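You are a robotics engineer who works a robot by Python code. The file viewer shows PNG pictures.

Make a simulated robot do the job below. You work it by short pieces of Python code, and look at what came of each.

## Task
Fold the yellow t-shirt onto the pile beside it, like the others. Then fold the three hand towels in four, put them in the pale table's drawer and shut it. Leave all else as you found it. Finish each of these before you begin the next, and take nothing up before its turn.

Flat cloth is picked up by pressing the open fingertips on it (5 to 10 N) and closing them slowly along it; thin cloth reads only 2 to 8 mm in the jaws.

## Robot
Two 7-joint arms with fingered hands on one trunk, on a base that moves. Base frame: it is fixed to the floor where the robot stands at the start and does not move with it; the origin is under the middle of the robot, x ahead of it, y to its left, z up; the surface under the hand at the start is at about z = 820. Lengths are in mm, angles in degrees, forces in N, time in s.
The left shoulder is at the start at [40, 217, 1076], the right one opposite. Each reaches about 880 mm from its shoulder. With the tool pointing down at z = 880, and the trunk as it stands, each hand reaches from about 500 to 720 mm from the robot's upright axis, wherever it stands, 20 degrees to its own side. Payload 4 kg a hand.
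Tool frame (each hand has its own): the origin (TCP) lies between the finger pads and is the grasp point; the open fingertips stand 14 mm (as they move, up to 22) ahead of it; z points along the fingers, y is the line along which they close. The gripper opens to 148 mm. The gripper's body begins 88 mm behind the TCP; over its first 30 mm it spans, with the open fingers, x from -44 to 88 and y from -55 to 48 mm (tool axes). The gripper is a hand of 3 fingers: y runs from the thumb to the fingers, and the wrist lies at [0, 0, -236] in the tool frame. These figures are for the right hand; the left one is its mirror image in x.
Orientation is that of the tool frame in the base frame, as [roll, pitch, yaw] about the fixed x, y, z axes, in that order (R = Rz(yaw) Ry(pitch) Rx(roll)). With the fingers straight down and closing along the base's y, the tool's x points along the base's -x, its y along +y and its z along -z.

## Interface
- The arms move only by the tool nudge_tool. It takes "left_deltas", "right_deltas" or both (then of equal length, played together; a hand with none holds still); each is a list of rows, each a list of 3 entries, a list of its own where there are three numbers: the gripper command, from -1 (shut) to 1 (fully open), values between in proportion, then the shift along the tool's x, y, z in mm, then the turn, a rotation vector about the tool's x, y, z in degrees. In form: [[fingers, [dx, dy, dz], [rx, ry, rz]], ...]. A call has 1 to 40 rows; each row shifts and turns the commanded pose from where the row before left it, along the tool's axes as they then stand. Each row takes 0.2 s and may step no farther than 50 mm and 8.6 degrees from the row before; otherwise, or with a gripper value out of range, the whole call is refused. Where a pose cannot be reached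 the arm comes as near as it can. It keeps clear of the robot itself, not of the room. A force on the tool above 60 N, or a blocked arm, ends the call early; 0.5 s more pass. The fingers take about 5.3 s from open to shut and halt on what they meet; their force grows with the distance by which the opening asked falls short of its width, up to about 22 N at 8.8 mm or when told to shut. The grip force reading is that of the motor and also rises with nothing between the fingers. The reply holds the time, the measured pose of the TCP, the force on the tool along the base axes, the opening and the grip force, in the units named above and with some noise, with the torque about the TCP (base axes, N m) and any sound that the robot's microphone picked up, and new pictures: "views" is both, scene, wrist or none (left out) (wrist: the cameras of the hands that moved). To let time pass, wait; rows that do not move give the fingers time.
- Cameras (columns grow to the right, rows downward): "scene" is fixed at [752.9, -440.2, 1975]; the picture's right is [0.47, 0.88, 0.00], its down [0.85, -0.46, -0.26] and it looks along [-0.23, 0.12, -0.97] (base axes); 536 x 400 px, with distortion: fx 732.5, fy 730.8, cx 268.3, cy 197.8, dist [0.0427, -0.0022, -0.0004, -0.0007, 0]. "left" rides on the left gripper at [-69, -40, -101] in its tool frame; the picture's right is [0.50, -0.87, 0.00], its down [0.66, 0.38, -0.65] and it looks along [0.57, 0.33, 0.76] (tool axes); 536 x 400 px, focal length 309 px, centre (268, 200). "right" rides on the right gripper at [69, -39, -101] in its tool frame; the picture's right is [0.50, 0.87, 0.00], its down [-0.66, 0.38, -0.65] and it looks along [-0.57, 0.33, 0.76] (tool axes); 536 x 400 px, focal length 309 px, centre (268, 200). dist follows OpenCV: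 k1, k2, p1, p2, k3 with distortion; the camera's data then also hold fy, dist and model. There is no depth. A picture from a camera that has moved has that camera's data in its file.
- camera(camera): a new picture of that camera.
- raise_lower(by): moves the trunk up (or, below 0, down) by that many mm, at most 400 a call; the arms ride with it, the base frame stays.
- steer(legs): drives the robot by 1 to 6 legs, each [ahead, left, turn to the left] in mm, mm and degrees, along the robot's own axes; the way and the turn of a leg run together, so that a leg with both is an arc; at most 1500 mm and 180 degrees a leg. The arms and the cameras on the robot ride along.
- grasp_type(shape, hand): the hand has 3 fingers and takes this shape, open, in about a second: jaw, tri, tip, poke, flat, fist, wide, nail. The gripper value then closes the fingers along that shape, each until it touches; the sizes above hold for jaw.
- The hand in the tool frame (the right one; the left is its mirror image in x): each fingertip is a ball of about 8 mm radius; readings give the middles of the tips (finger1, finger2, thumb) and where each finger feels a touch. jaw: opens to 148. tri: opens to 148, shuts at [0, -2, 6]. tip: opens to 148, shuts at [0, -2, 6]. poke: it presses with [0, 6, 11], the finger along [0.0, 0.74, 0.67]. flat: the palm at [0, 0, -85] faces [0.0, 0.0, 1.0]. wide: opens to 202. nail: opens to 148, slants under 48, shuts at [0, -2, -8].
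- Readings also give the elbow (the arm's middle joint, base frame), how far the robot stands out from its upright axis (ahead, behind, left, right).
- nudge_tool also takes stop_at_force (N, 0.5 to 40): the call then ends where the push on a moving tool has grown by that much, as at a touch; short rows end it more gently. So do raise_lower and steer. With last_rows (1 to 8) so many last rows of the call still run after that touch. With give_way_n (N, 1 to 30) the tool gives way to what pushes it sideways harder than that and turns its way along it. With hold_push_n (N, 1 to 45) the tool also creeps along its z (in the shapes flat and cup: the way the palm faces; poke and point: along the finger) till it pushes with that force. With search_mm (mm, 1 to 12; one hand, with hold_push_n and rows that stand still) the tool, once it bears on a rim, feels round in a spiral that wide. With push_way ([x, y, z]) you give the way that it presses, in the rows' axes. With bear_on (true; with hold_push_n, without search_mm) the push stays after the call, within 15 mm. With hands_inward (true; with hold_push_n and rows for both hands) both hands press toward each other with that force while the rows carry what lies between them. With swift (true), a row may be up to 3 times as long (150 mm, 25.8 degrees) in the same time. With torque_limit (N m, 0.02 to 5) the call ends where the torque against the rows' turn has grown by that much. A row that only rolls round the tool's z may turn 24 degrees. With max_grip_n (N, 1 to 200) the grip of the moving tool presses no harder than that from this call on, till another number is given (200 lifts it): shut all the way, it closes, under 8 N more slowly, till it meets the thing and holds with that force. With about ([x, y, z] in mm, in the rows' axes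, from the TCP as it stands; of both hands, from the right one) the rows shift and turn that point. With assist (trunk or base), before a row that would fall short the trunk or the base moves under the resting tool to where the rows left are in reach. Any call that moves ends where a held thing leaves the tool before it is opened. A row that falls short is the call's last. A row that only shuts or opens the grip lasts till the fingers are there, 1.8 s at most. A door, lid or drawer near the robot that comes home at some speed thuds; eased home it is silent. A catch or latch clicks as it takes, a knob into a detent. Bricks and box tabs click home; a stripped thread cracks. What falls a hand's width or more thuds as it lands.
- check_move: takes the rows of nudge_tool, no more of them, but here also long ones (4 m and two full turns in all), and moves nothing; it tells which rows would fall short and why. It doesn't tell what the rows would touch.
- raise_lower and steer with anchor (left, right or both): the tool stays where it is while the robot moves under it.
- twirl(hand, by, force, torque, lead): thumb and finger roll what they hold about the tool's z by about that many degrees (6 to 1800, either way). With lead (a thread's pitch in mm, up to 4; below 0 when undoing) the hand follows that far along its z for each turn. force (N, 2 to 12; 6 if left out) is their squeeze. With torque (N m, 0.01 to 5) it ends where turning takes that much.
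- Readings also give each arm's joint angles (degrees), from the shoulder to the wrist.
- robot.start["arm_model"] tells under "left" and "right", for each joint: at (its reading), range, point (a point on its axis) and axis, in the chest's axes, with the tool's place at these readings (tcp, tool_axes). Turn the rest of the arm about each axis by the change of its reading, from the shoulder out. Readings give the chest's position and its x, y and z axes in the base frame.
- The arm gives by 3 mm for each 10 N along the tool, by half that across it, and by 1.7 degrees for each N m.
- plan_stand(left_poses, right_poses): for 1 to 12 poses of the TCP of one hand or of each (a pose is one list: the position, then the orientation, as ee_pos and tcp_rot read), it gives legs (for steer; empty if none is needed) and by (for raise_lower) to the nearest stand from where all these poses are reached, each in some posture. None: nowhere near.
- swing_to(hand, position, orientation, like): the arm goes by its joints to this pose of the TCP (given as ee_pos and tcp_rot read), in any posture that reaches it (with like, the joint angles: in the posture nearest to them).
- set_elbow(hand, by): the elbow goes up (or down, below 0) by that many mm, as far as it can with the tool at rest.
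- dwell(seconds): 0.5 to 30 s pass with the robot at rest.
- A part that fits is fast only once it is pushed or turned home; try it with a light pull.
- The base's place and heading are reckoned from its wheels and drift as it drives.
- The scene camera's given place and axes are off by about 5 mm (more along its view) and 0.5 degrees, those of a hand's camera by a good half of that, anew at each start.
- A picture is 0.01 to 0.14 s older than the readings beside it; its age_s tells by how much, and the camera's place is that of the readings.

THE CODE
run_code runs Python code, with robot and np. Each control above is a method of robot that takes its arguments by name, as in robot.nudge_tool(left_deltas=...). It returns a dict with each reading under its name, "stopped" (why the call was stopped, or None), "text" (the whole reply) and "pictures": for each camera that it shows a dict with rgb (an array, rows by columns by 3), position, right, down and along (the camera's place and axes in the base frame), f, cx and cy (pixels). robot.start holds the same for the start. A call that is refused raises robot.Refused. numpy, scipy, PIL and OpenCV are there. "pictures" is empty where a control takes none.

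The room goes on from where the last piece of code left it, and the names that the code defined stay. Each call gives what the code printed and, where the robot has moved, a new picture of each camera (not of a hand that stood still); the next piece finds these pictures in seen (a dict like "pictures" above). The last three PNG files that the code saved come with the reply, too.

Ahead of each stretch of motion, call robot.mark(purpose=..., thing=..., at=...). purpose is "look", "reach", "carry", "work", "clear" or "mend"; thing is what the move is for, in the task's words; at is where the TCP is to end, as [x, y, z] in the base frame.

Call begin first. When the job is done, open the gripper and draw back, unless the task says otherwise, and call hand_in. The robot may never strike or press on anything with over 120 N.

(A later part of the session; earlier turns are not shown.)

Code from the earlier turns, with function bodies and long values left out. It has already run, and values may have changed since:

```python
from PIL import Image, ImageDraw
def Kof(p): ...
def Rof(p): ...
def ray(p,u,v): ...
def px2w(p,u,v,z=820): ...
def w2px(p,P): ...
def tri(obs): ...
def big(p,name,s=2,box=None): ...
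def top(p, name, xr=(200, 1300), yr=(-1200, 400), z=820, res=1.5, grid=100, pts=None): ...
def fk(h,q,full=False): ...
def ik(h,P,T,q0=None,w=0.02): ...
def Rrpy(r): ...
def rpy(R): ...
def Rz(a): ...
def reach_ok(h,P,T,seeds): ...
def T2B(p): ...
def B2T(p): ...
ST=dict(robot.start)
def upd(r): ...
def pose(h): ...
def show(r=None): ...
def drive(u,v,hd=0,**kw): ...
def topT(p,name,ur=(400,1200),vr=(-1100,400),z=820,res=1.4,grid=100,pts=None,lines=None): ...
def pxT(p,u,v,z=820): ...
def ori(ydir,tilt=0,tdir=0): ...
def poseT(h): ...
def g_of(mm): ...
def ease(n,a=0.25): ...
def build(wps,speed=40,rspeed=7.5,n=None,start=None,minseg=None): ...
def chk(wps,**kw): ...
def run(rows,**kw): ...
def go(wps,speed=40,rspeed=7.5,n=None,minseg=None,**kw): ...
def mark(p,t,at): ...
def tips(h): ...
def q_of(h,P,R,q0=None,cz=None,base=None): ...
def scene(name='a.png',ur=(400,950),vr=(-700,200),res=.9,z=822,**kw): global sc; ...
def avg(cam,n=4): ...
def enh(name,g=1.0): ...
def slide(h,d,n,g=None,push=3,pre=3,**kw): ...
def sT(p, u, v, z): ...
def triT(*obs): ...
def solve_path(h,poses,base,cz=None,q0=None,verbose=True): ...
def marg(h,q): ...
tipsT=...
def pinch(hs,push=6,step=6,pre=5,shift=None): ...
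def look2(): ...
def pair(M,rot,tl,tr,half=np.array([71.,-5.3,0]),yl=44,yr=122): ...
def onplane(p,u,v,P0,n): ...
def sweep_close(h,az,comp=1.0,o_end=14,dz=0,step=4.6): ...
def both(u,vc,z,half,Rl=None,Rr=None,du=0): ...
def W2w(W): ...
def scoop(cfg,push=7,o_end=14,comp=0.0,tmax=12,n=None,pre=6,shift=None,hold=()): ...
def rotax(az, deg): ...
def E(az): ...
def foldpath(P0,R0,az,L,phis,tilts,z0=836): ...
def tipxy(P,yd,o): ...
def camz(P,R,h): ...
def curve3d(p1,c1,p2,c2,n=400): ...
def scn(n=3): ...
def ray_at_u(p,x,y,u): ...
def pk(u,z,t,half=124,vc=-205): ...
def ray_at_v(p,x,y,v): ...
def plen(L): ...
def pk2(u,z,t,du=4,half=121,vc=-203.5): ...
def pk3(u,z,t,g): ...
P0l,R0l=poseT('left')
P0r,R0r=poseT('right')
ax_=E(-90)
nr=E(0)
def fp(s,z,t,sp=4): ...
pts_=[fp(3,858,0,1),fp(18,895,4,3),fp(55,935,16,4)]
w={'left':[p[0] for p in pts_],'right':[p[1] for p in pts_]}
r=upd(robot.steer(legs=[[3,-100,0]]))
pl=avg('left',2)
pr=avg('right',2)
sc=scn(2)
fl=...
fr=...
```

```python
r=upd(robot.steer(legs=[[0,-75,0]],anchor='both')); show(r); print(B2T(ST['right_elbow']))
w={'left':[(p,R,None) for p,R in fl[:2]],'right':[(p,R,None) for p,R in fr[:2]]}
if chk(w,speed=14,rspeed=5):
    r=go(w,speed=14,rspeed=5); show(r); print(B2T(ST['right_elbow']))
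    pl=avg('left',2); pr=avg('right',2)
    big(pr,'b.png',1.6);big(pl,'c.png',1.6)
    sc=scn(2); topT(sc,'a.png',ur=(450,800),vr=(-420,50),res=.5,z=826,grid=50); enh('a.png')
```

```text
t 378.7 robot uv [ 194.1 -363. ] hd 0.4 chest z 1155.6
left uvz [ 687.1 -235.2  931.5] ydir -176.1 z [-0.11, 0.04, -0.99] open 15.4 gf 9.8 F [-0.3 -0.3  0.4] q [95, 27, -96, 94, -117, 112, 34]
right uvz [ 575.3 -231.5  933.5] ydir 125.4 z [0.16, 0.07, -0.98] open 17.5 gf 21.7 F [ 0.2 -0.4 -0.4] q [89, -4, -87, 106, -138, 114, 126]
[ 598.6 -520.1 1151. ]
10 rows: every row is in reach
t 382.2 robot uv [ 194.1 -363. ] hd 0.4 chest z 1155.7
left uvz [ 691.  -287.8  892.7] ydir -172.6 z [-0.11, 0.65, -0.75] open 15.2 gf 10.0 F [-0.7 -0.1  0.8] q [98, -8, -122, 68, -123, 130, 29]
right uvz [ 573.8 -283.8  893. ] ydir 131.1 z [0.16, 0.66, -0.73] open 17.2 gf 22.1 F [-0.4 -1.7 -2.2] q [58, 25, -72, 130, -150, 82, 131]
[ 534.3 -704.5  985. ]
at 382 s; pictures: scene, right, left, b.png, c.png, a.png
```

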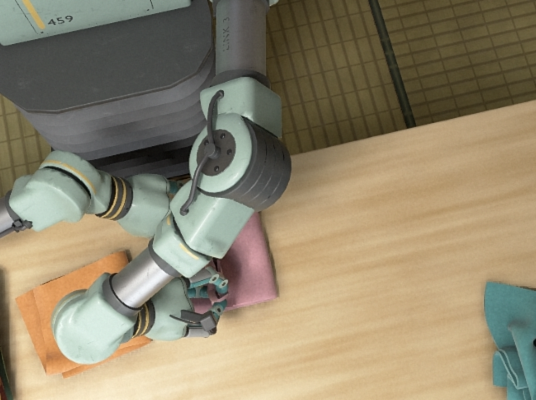

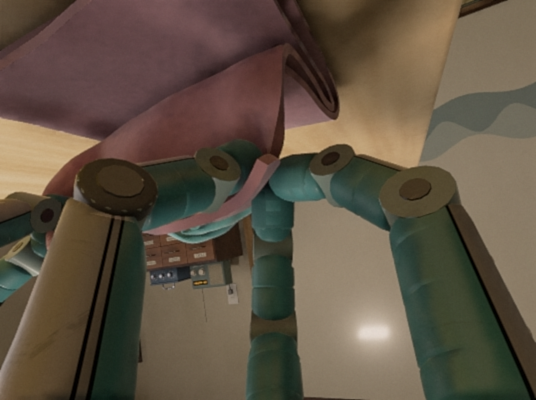

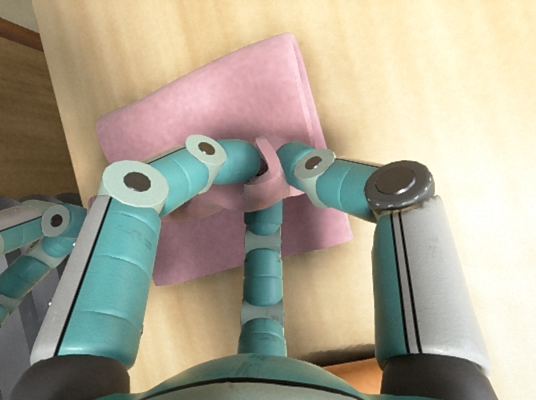

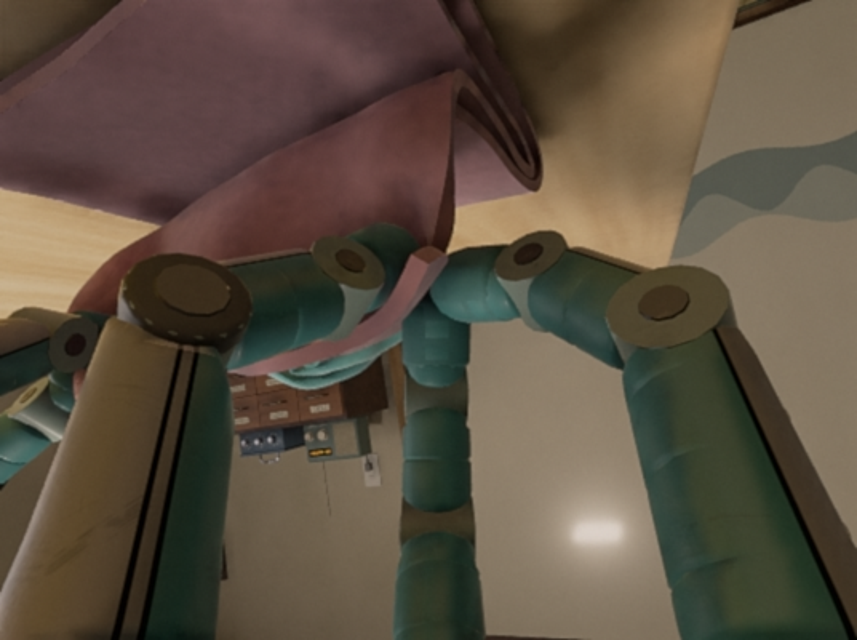

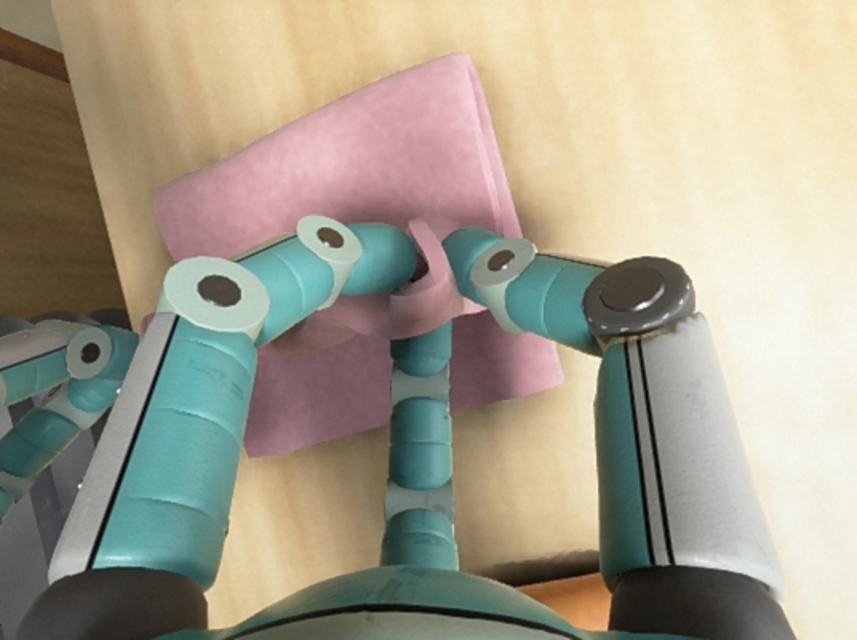

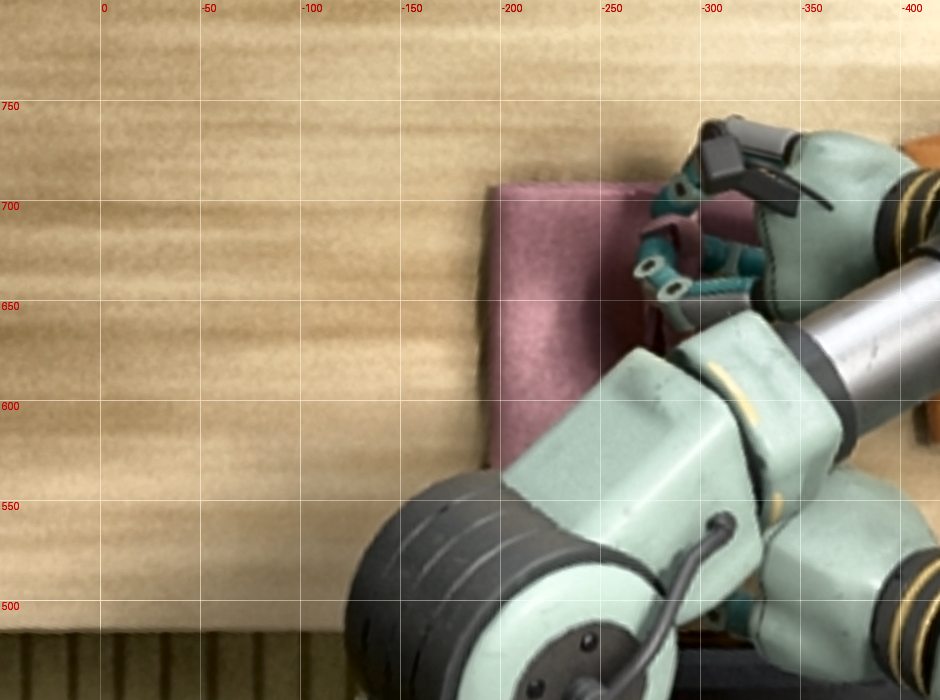

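```python
w1={'left':[((693,-305,877),rotax(90,58)@R0l,None)],'right':[((573,-303,879),rotax(90,52)@R0r,None)]}
w2={'left':[((694,-322,877),rotax(90,54)@R0l,g_of(36))],'right':[((572,-321,879),rotax(90,48)@R0r,g_of(36))]}
if chk({h:w1[h]+w2[h] for h in w1},speed=7,rspeed=4):
    r=go(w1,speed=7,rspeed=4); print(B2T(ST['right_elbow']))
    mark('clear','pink hand towel',(690,-335,920))
    rows=build(w2,n=6)
    r=run(rows); show(r); print(B2T(ST['right_elbow']))
    pl=avg('left',2); pr=avg('right',2)
    big(pr,'b.png',1.6);big(pl,'c.png',1.6)
```

```text
8 rows: every row is in reach
[ 527.9 -719.6  984. ]
t 385.4 robot uv [ 194.1 -363. ] hd 0.4 chest z 1155.7
left uvz [ 694.4 -322.   877.2] ydir -172.9 z [-0.11, 0.65, -0.75] open 36.1 gf 0.1 F [ 0.1 -0.3  0.9] q [95, -14, -124, 59, -122, 130, 26]
right uvz [ 572.  -321.5  878.9] ydir 129.5 z [0.16, 0.57, -0.8] open 36.3 gf 0.0 F [-0.6 -0.9 -1.4] q [61, 29, -75, 132, -149, 87, 128]
[ 533.5 -725.4 1000. ]
at 385 s; pictures: scene, right, left, b.png, c.png
```

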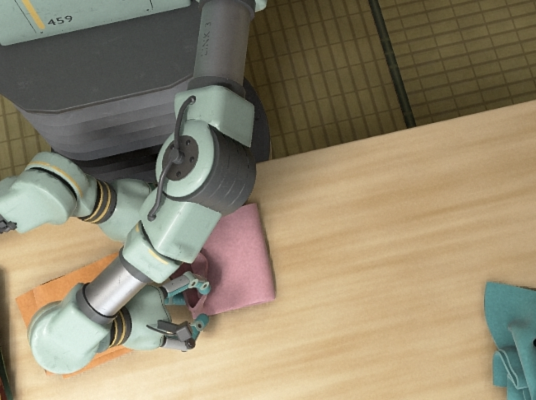

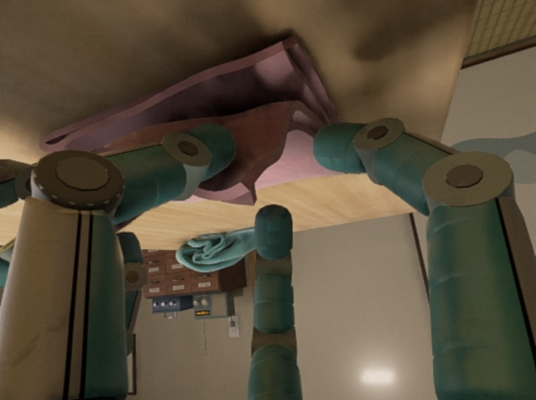

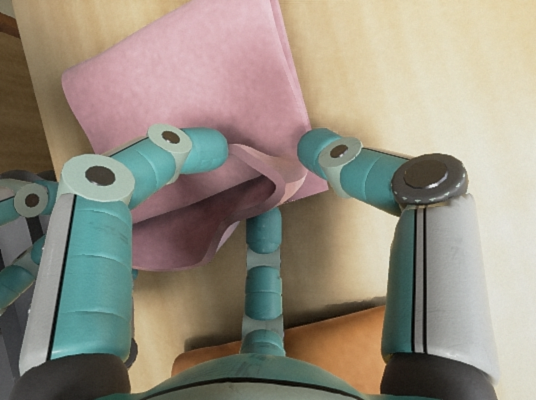

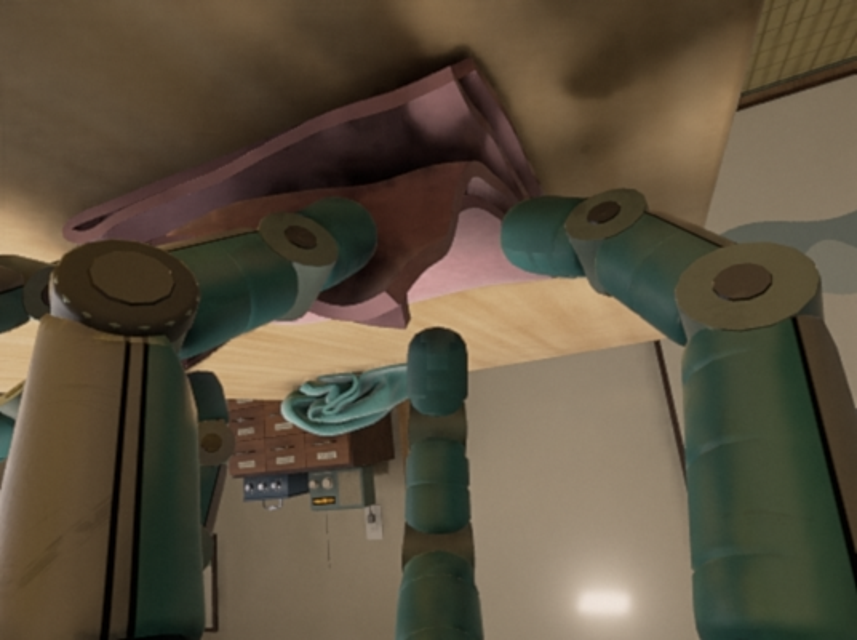

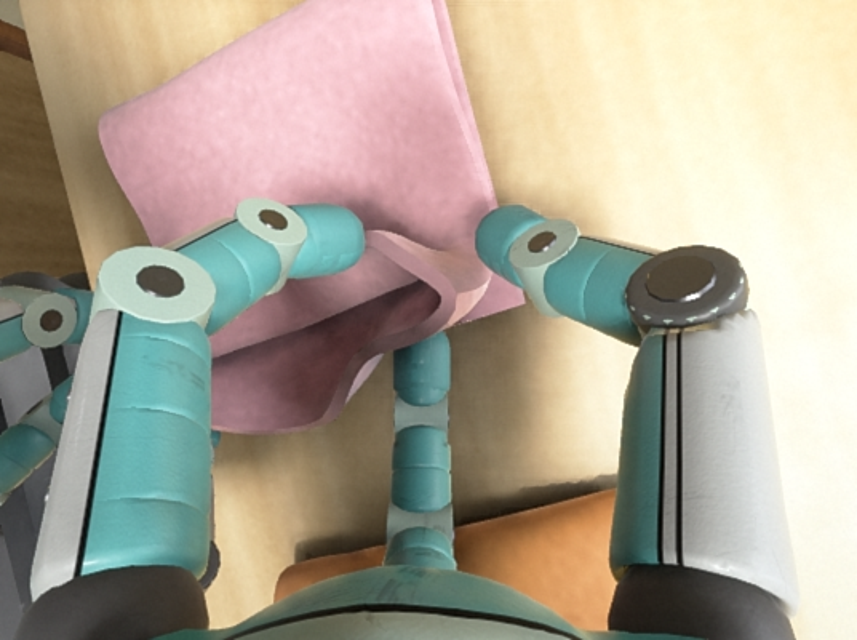

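```python
sc=scn(4); topT(sc,'a.png',ur=(520,760),vr=(-420,-160),res=.3,z=860,grid=20); enh('a.png')
print(tipsT('left'),tipsT('right'))
```

```text
[[ 678.9 -302.2  888.3]
 [ 682.7 -336.6  857.9]
 [ 719.1 -314.9  871.6]] [[ 547.9 -318.6  869. ]
 [ 582.4 -299.6  889.3]
 [ 588.4 -336.4  863.6]]
at 385 s; pictures: a.png
```

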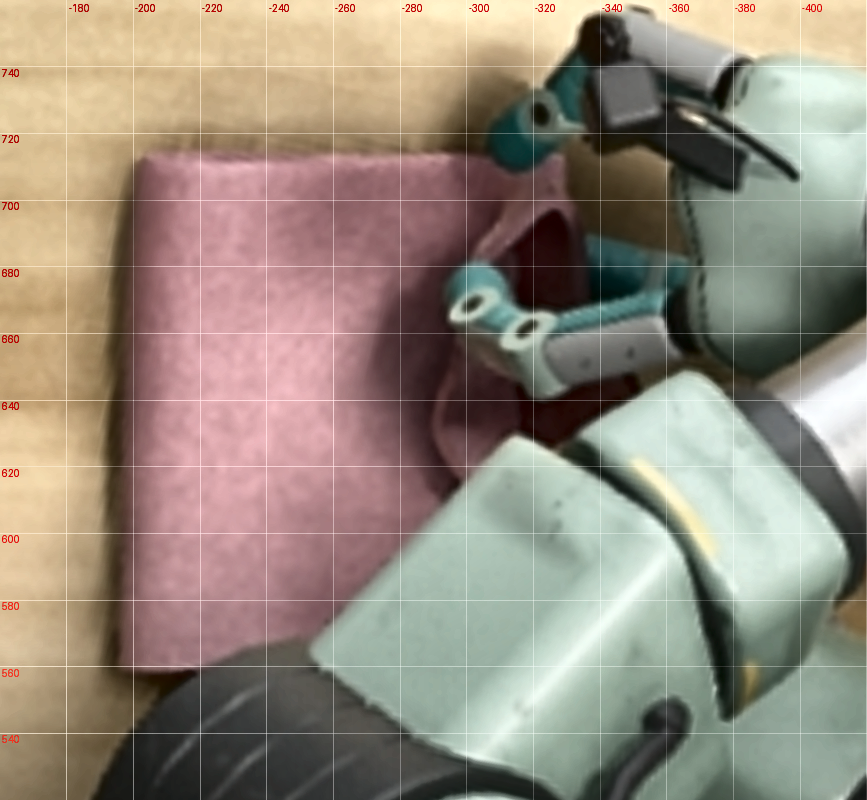

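```python
wl=[((688,-316,886),rotax(90,30)@R0l,None),((681,-300,872),rotax(90,4)@R0l,None),((680,-306,862),rotax(90,-2)@R0l,None),((680,-366,862),rotax(90,-2)@R0l,None),((685,-380,900),rotax(90,4)@R0l,None)]
wr=[((566,-345,892),rotax(90,38)@R0r,None),((556,-375,925),rotax(90,25)@R0r,None),((552,-390,935),rotax(90,22)@R0r,None),((548,-420,945),rotax(90,18)@R0r,None),((548,-430,950),rotax(90,15)@R0r,None)]
w={'left':wl,'right':wr}
if chk(w,speed=13,rspeed=7):
    mark('work','pink hand towel',(680,-366,862))
    r=go(w,speed=13,rspeed=7); show(r)
    pl=avg('left',2); pr=avg('right',2)
    big(pr,'b.png',1.6);big(pl,'c.png',1.6)
    sc=scn(3); topT(sc,'a.png',ur=(450,800),vr=(-420,-100),res=.45,z=834,grid=50); enh('a.png')
```

```text
20 rows: every row is in reach
t 390.7 robot uv [ 194.1 -363. ] hd 0.4 chest z 1154.8
left uvz [ 684.8 -380.3  900.8] ydir -176.8 z [-0.12, -0.17, -0.98] open 36.1 gf 0.1 F [0.5 0.  0.1] q [86, 14, -87, 87, -116, 101, 44]
right uvz [ 547.7 -428.6  949.6] ydir 125.4 z [0.16, 0.05, -0.99] open 36.1 gf 0.1 F [0.4 0.6 0.7] q [90, 26, -83, 137, -135, 118, 126]
at 391 s; pictures: scene, right, left, b.png, c.png, a.png
```

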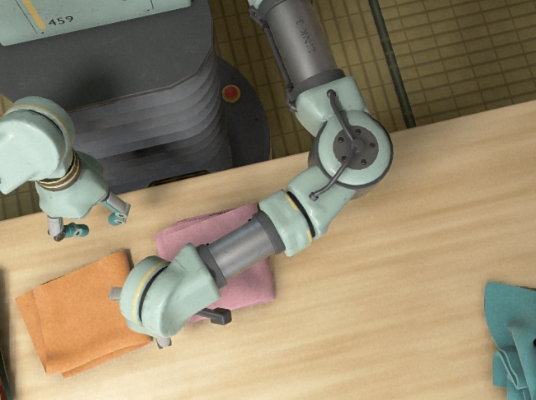

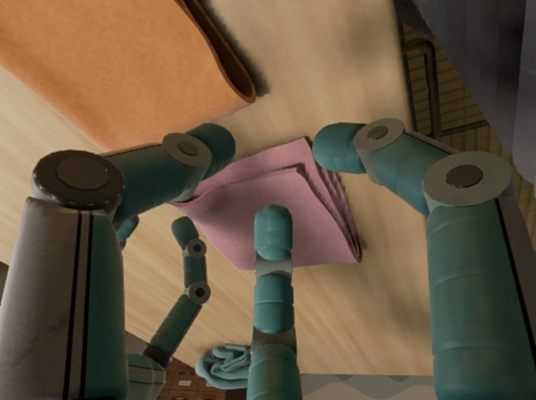

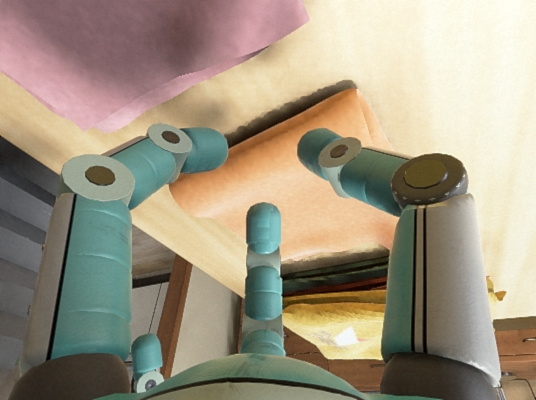

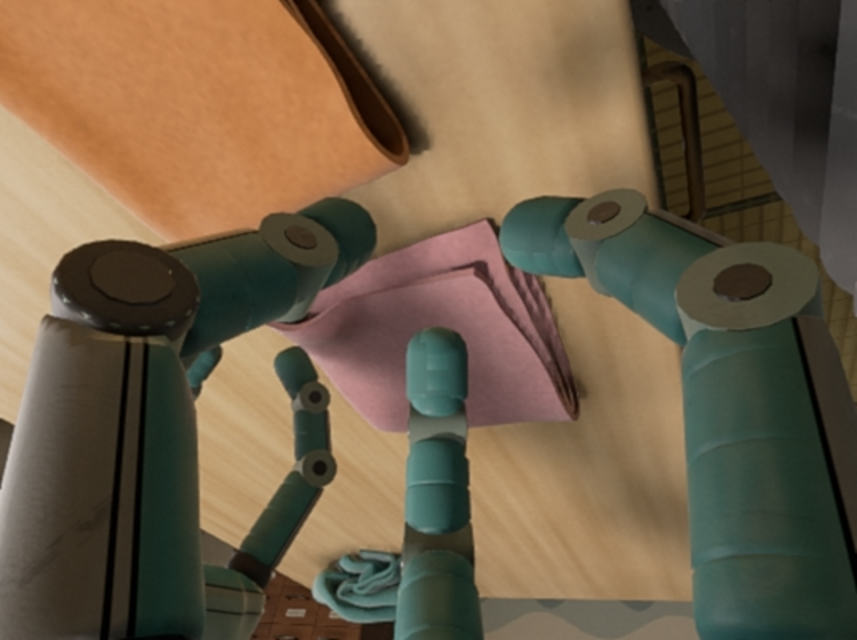

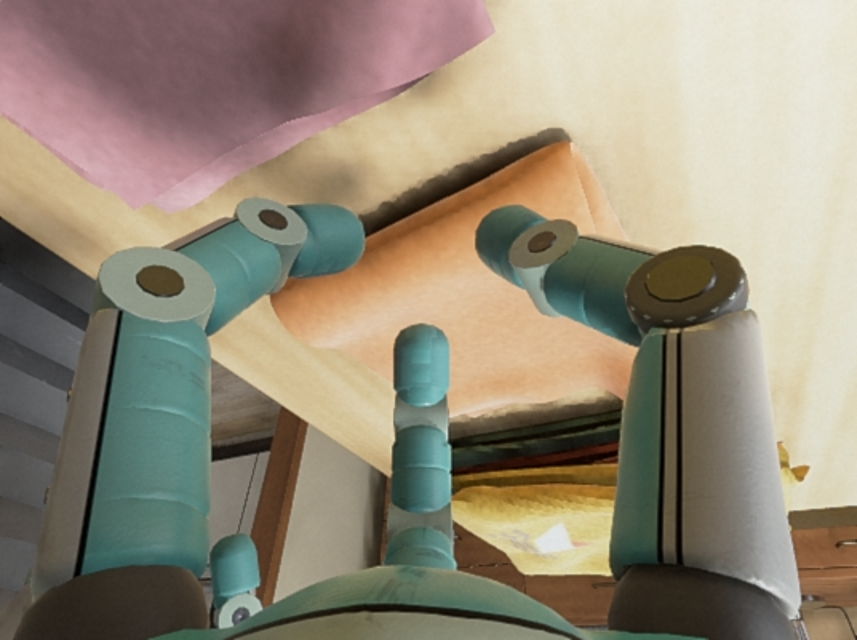

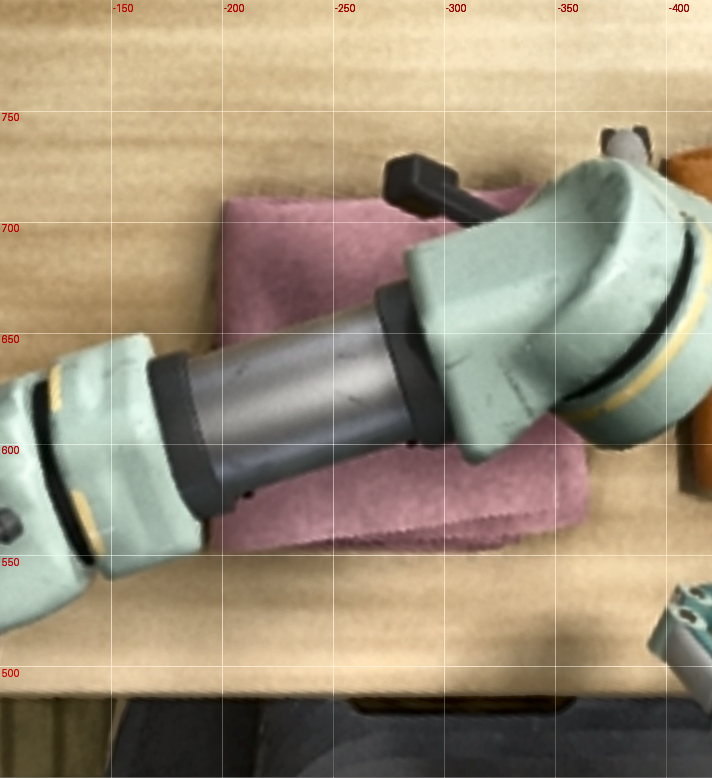

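```python
mark('reach','teal hand towel',(770,140,940))
r=upd(robot.steer(legs=[[0,280,0],[28,150,0]])); show(r)
w={'left':[((715,200,960),ori(150,10,0),g_of(46)),((735,270,975),ori(120,20,0),g_of(46))],'right':[((640,40,965),ori(105,10,20),g_of(46)),((735,75,965),ori(85,15,30),g_of(46))]}
if chk(w,speed=28):
    r=go(w,speed=28); show(r)
pl=avg('left',4); pr=avg('right',4)
big(pr,'b.png',1.8);big(pl,'c.png',1.8)
sc=scn(3); topT(sc,'a.png',ur=(450,800),vr=(-620,-100),res=.55,z=830,grid=50); enh('a.png')
```

```text
t 394.5 robot uv [218.   72.8] hd 0.6 chest z 1154.8
left uvz [708.9  53.  900.6] ydir -176.9 z [-0.12, -0.17, -0.98] open 36.1 gf 0.1 F [-0.   0.5  0.2] q [86, 14, -87, 87, -116, 102, 44]
right uvz [571.4   4.2 949.6] ydir 125.4 z [0.16, 0.05, -0.99] open 36.1 gf 0.0 F [ 0.8 -0.4  0.6] q [90, 26, -83, 137, -135, 118, 126]
12 rows: every row is in reach
t 398.2 robot uv [218.   72.8] hd 0.6 chest z 1154.8
left uvz [734.6 271.  974.1] ydir 118.5 z [0.34, -0.0, -0.94] open 45.3 gf 0.0 F [-0.9 -0.4 -0.5] q [106, 44, -103, 118, -128, 92, -12]
right uvz [735.   75.5 964.4] ydir 85.8 z [0.22, 0.13, -0.97] open 45.3 gf 0.1 F [ 0.3 -0.5  0. ] q [86, 17, -77, 102, -142, 114, 140]
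at 398 s; pictures: scene, right, left, b.png, c.png, a.png
```

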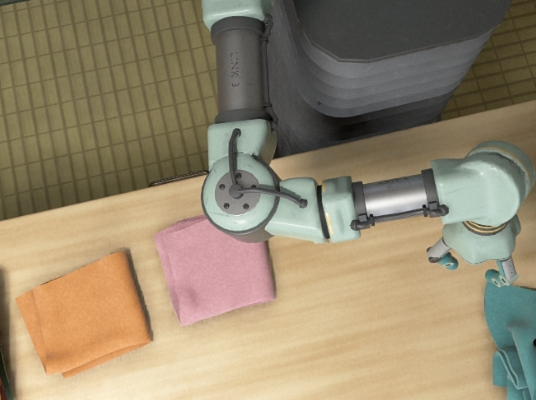

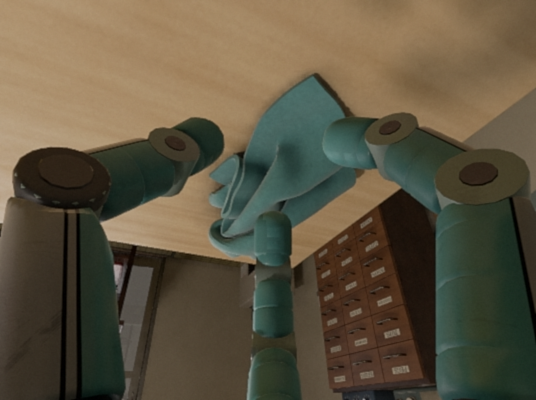

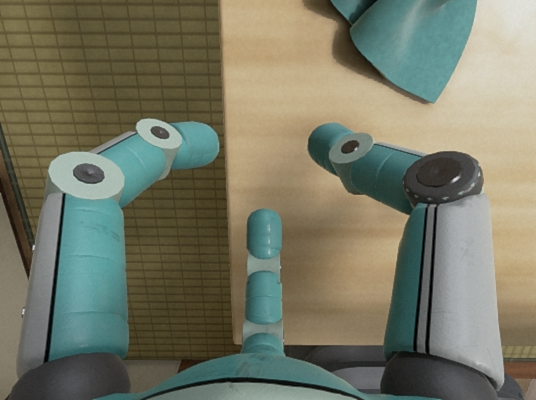

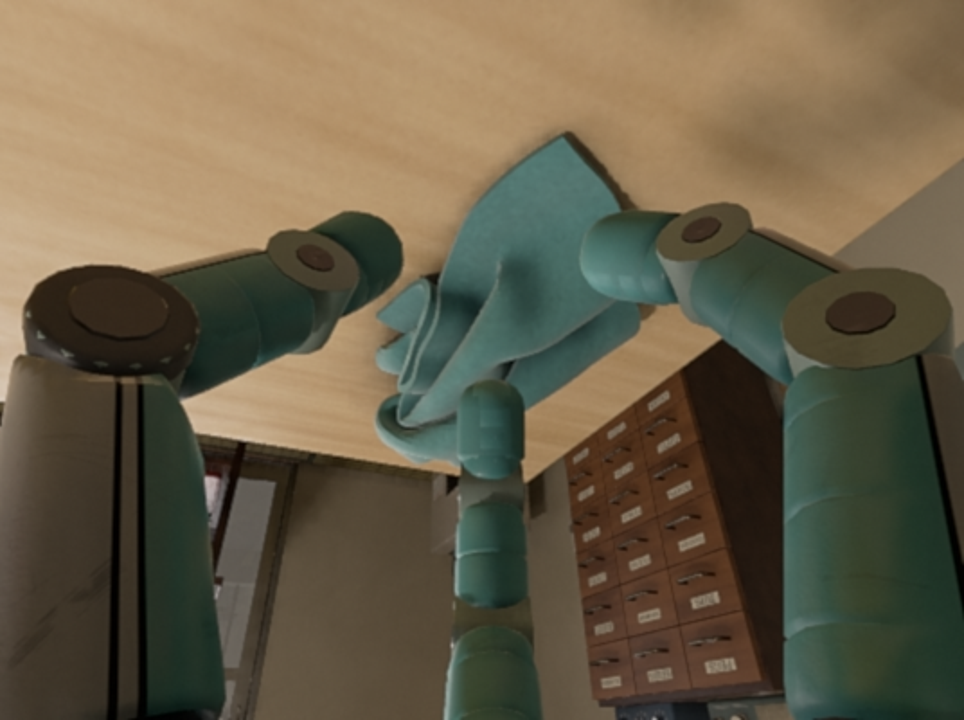

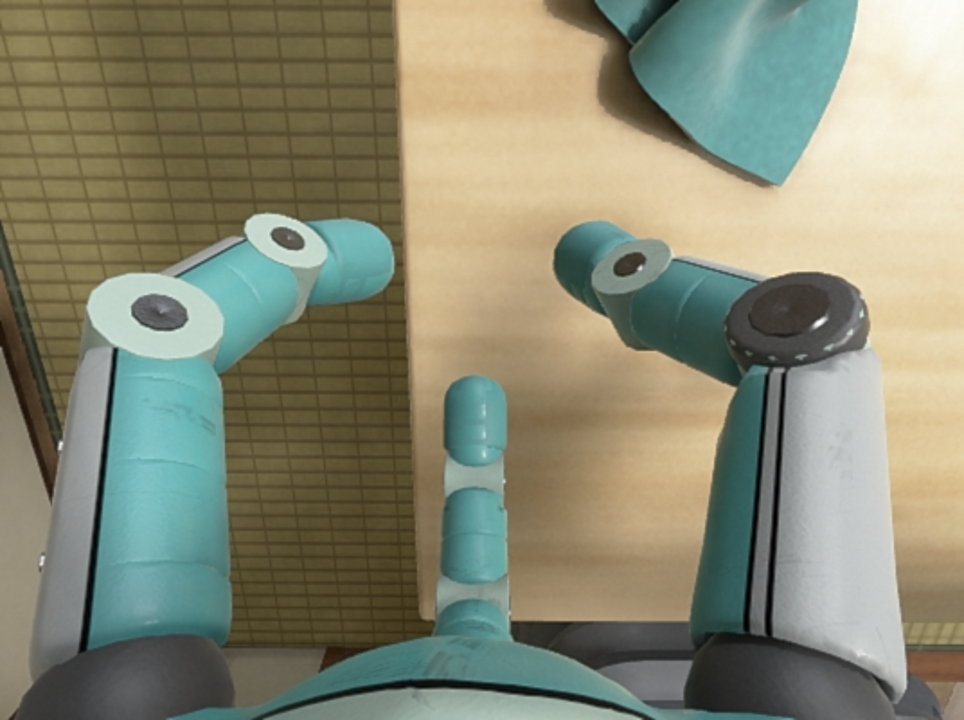

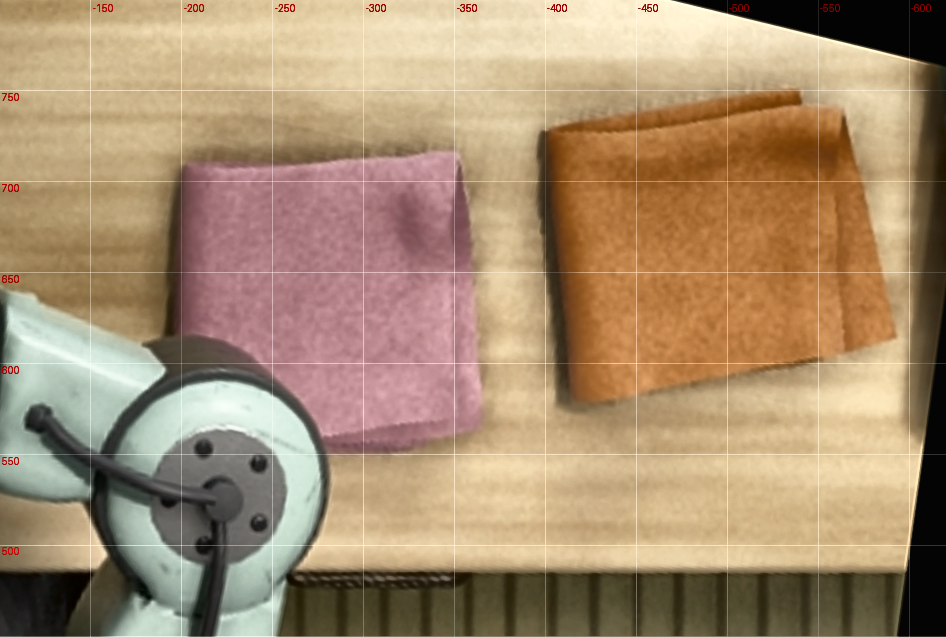

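```python
pr=avg('right',8); pl=avg('left',4)
big(pr,'b.png',4.6,(190,60,390,275)); enh('b.png')
im=np.array(Image.open('b.png')).astype(float); Image.fromarray(np.clip(im*1.35,0,255).astype(np.uint8)).save('b.png')
sc=scn(6); big(sc,'a.png',7,(466,270,536,400)); enh('a.png')
print('A',triT((pr,315,74),(pl,433,102)),pxT(sc,487,281,825))
print('B',pxT(pr,209,176,824),pxT(sc,493,386,824),triT((pr,209,176),(sc,493,386)))
```

```text
A (array([758.7, 129.9, 820.3]), np.float64(0.8)) [758.8 130.3 825. ]
B [912.7  88.3 824. ] [913.1  90.  824. ] (array([913.1,  89.1, 823.9]), np.float64(0.7))
at 398 s; pictures: b.png, a.png
```

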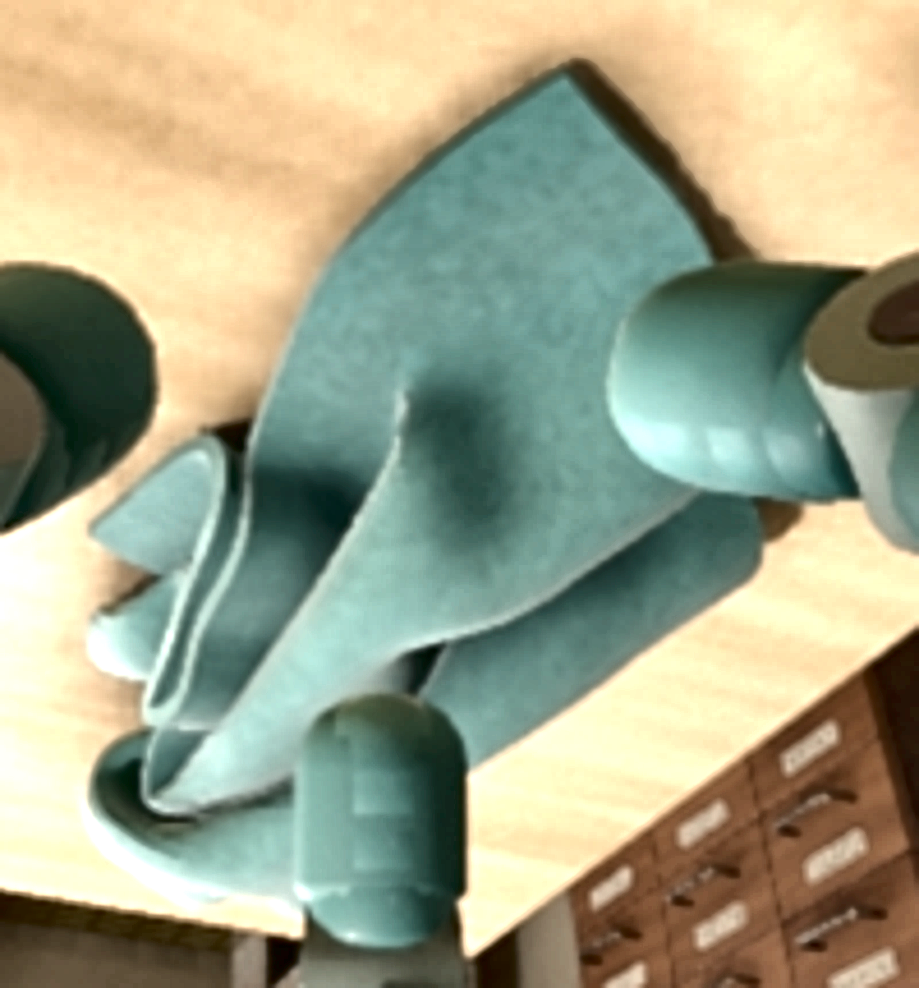

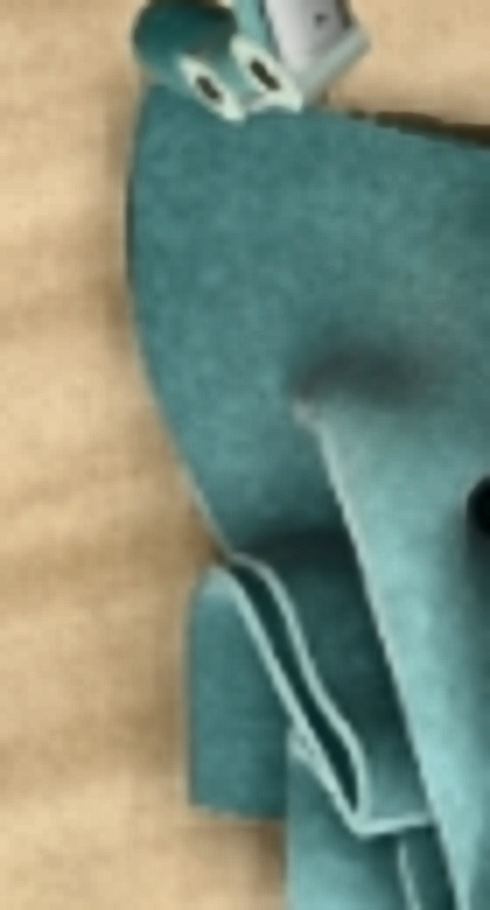

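```python
w={'left':[((755,200,935),ori(165,10,10),g_of(46)),((773,140,875),ori(200,4,22),g_of(46)),((774,136,842),ori(202,3.5,22),g_of(46))],
   'right':[((745,-20,965),ori(90,12,30),None),((760,-70,950),ori(100,10,40),None),((765,-80,945),ori(103,10,45),None)]}
if chk(w,speed=22):
    mark('reach','teal hand towel',(774,136,836))
    r=go(w,speed=22); show(r)
    big(avg('left',2),'c.png',1.6)
```

```text
15 rows: every row is in reach
t 402.2 robot uv [218.   72.8] hd 0.6 chest z 1154.8
left uvz [773.8 134.1 842.5] ydir -158.0 z [0.05, 0.03, -1.0] open 45.3 gf 0.1 F [-0.8 -0.  -0.1] q [83, 17, -93, 82, -131, 101, 56]
right uvz [766.1 -82.1 945.5] ydir 103.4 z [0.13, 0.12, -0.98] open 45.3 gf 0.0 F [ 0.  -0.1 -0.7] q [86, 37, -80, 98, -130, 108, 104]
at 402 s; pictures: scene, right, left, c.png
```

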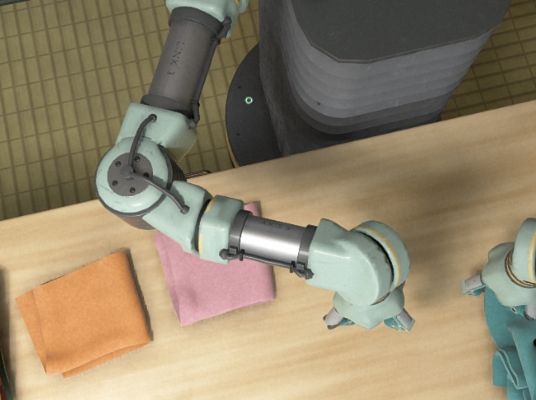

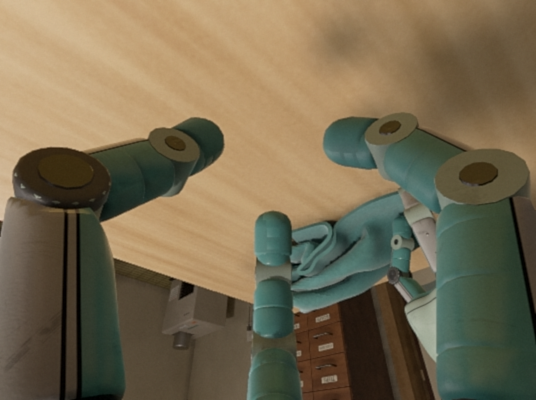

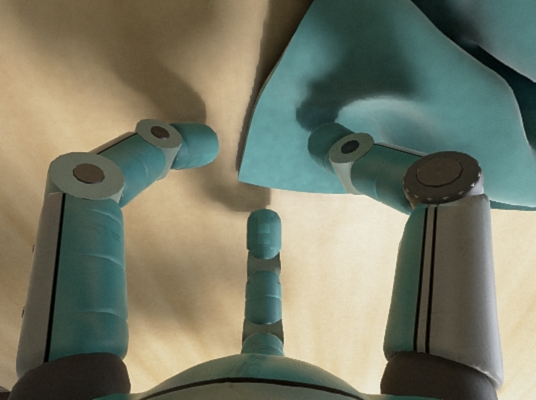

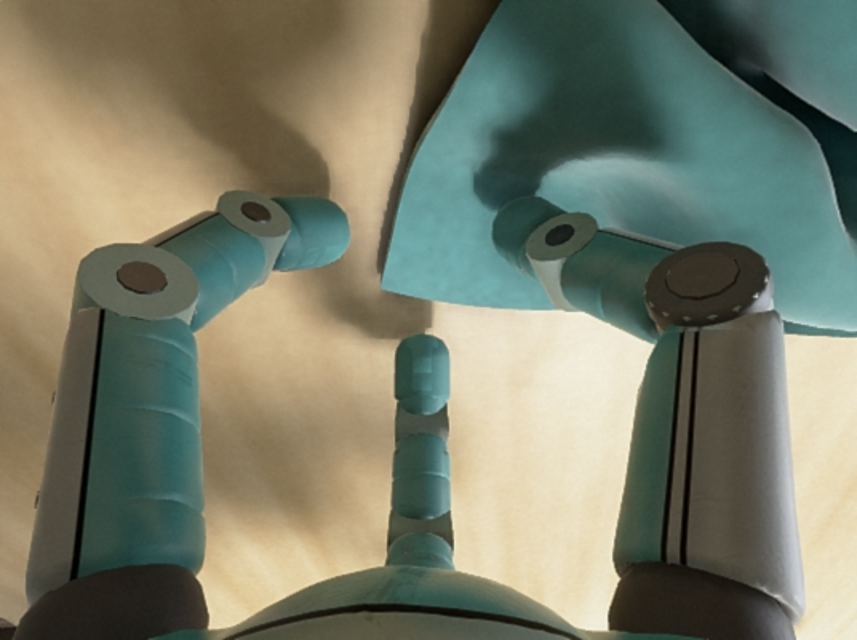

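```python
r=scoop({'left':(202,3.5,22)},push=4.5,comp=0.75,tmax=10,pre=5,shift={'left':(0,1,-4)}); show(r)
big(avg('left',2),'c.png',2.4,(90,10,450,310))
```

```text
t 405.6 robot uv [218.   72.8] hd 0.6 chest z 1154.8
left uvz [785.5 140.5 834.5] ydir -158.1 z [0.12, 0.04, -0.99] open 13.6 gf 21.9 F [-1.2 -0.4  3.4] q [83, 17, -94, 82, -134, 99, 58]
right uvz [765.7 -80.6 945.9] ydir 103.4 z [0.13, 0.12, -0.98] open 45.3 gf 0.0 F [ 0.3 -0.  -0.3] q [86, 37, -80, 98, -130, 108, 104]
at 406 s; pictures: scene, left, c.png
```

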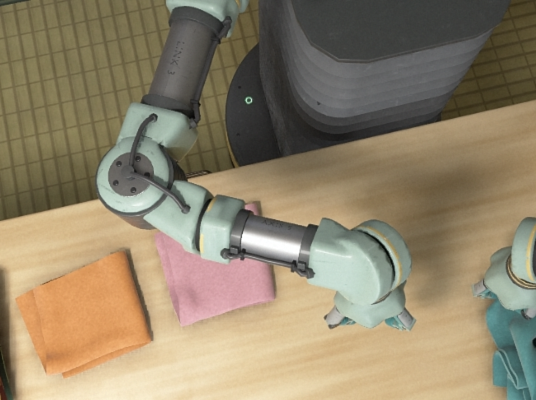

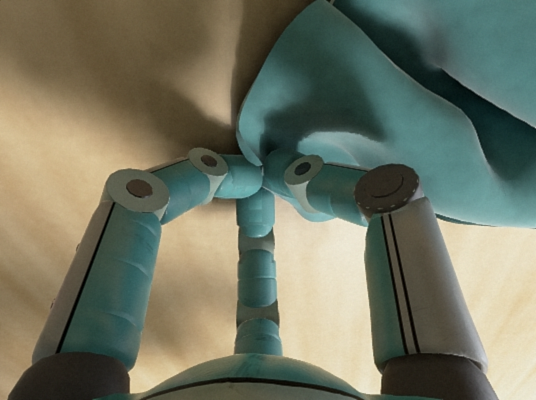

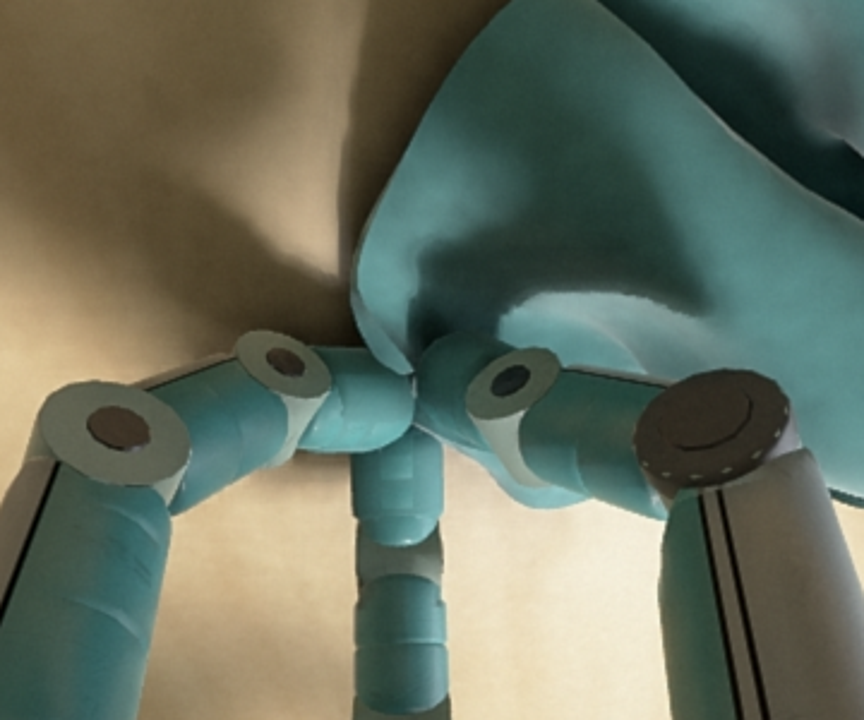

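```python
P,R=poseT('left')
mark('work','teal hand towel',(600,150,900))
r=go({'left':[(P+[-6,0,18],None,None),(P+[-35,0,50],None,None)]},speed=10); show(r)
big(avg('left',2),'c.png',2.4,(90,10,450,310)); big(avg('right',2),'b.png',3.2,(230,130,500,350))
```

```text
t 407.7 robot uv [218.   72.8] hd 0.6 chest z 1154.8
left uvz [750.5 141.1 881.7] ydir -158.0 z [0.11, 0.04, -0.99] open 13.3 gf 22.0 F [-0.  -0.2 -0.1] q [88, 20, -93, 94, -133, 105, 63]
right uvz [765.8 -80.6 945.9] ydir 103.4 z [0.13, 0.12, -0.98] open 45.3 gf 0.2 F [ 0.3  0.5 -0.2] q [86, 37, -80, 98, -130, 108, 104]
at 408 s; pictures: scene, left, c.png, b.png
```

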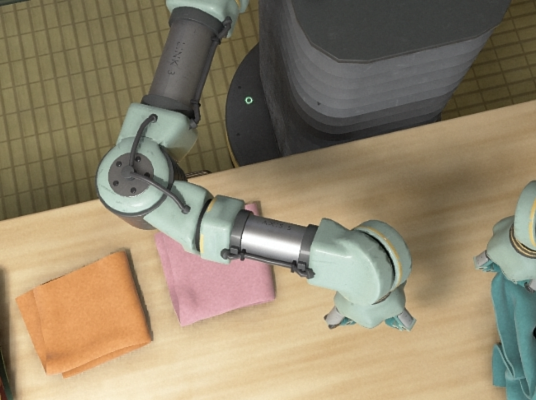

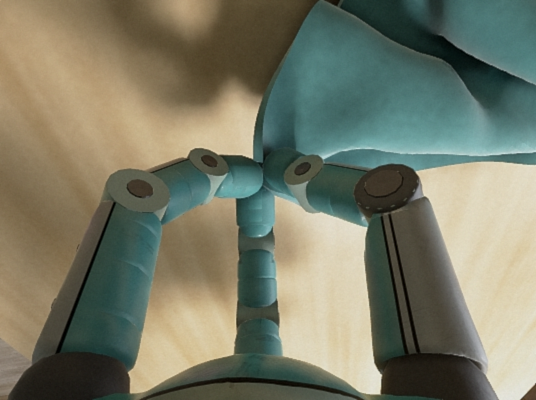

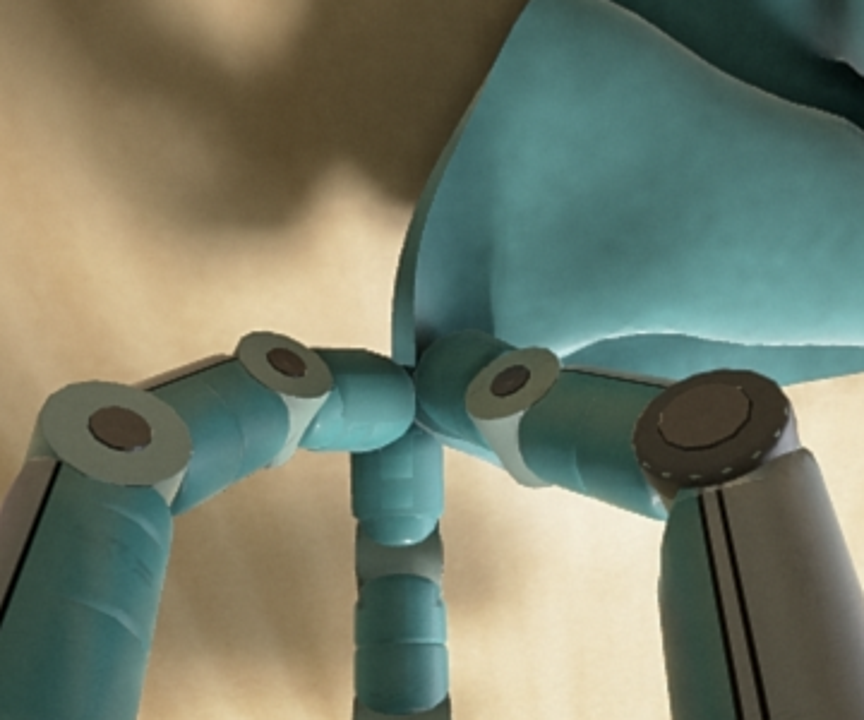

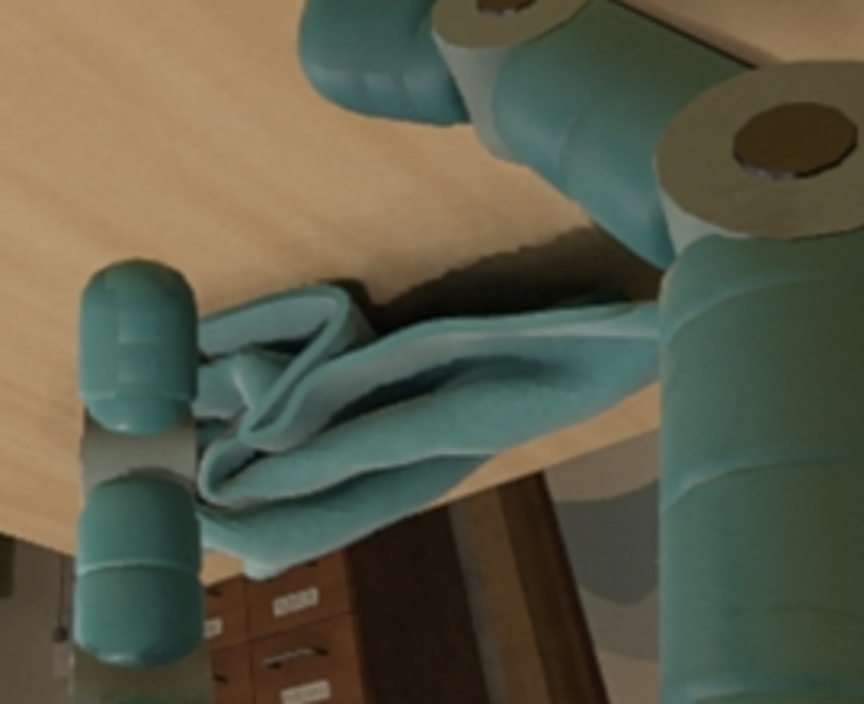

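```python
w={'left':[((730,138,960),ori(195,6,10),None),((690,135,1070),ori(180,6,-10),None)]}
if chk(w,speed=20):
    r=go(w,speed=20); show(r)
    pl=avg('left',3); pr=avg('right',3); sc=scn(3)
    big(pl,'c.png',1.7); big(pr,'b.png',1.7); big(sc,'a.png',4,(356,180,536,400))
```

```text
12 rows: every row is in reach
t 410.9 robot uv [218.   72.8] hd 0.6 chest z 1154.8
left uvz [ 689.7  135.1 1070.2] ydir 179.8 z [0.1, -0.02, -0.99] open 13.1 gf 21.7 F [-0.7 -0.3 -0.8] q [108, 23, -87, 103, -116, 116, 42]
right uvz [765.8 -80.5 945.8] ydir 103.4 z [0.13, 0.12, -0.98] open 45.3 gf 0.1 F [0.2 0.1 0.1] q [86, 37, -80, 98, -130, 108, 104]
at 411 s; pictures: scene, left, c.png, b.png, a.png
```

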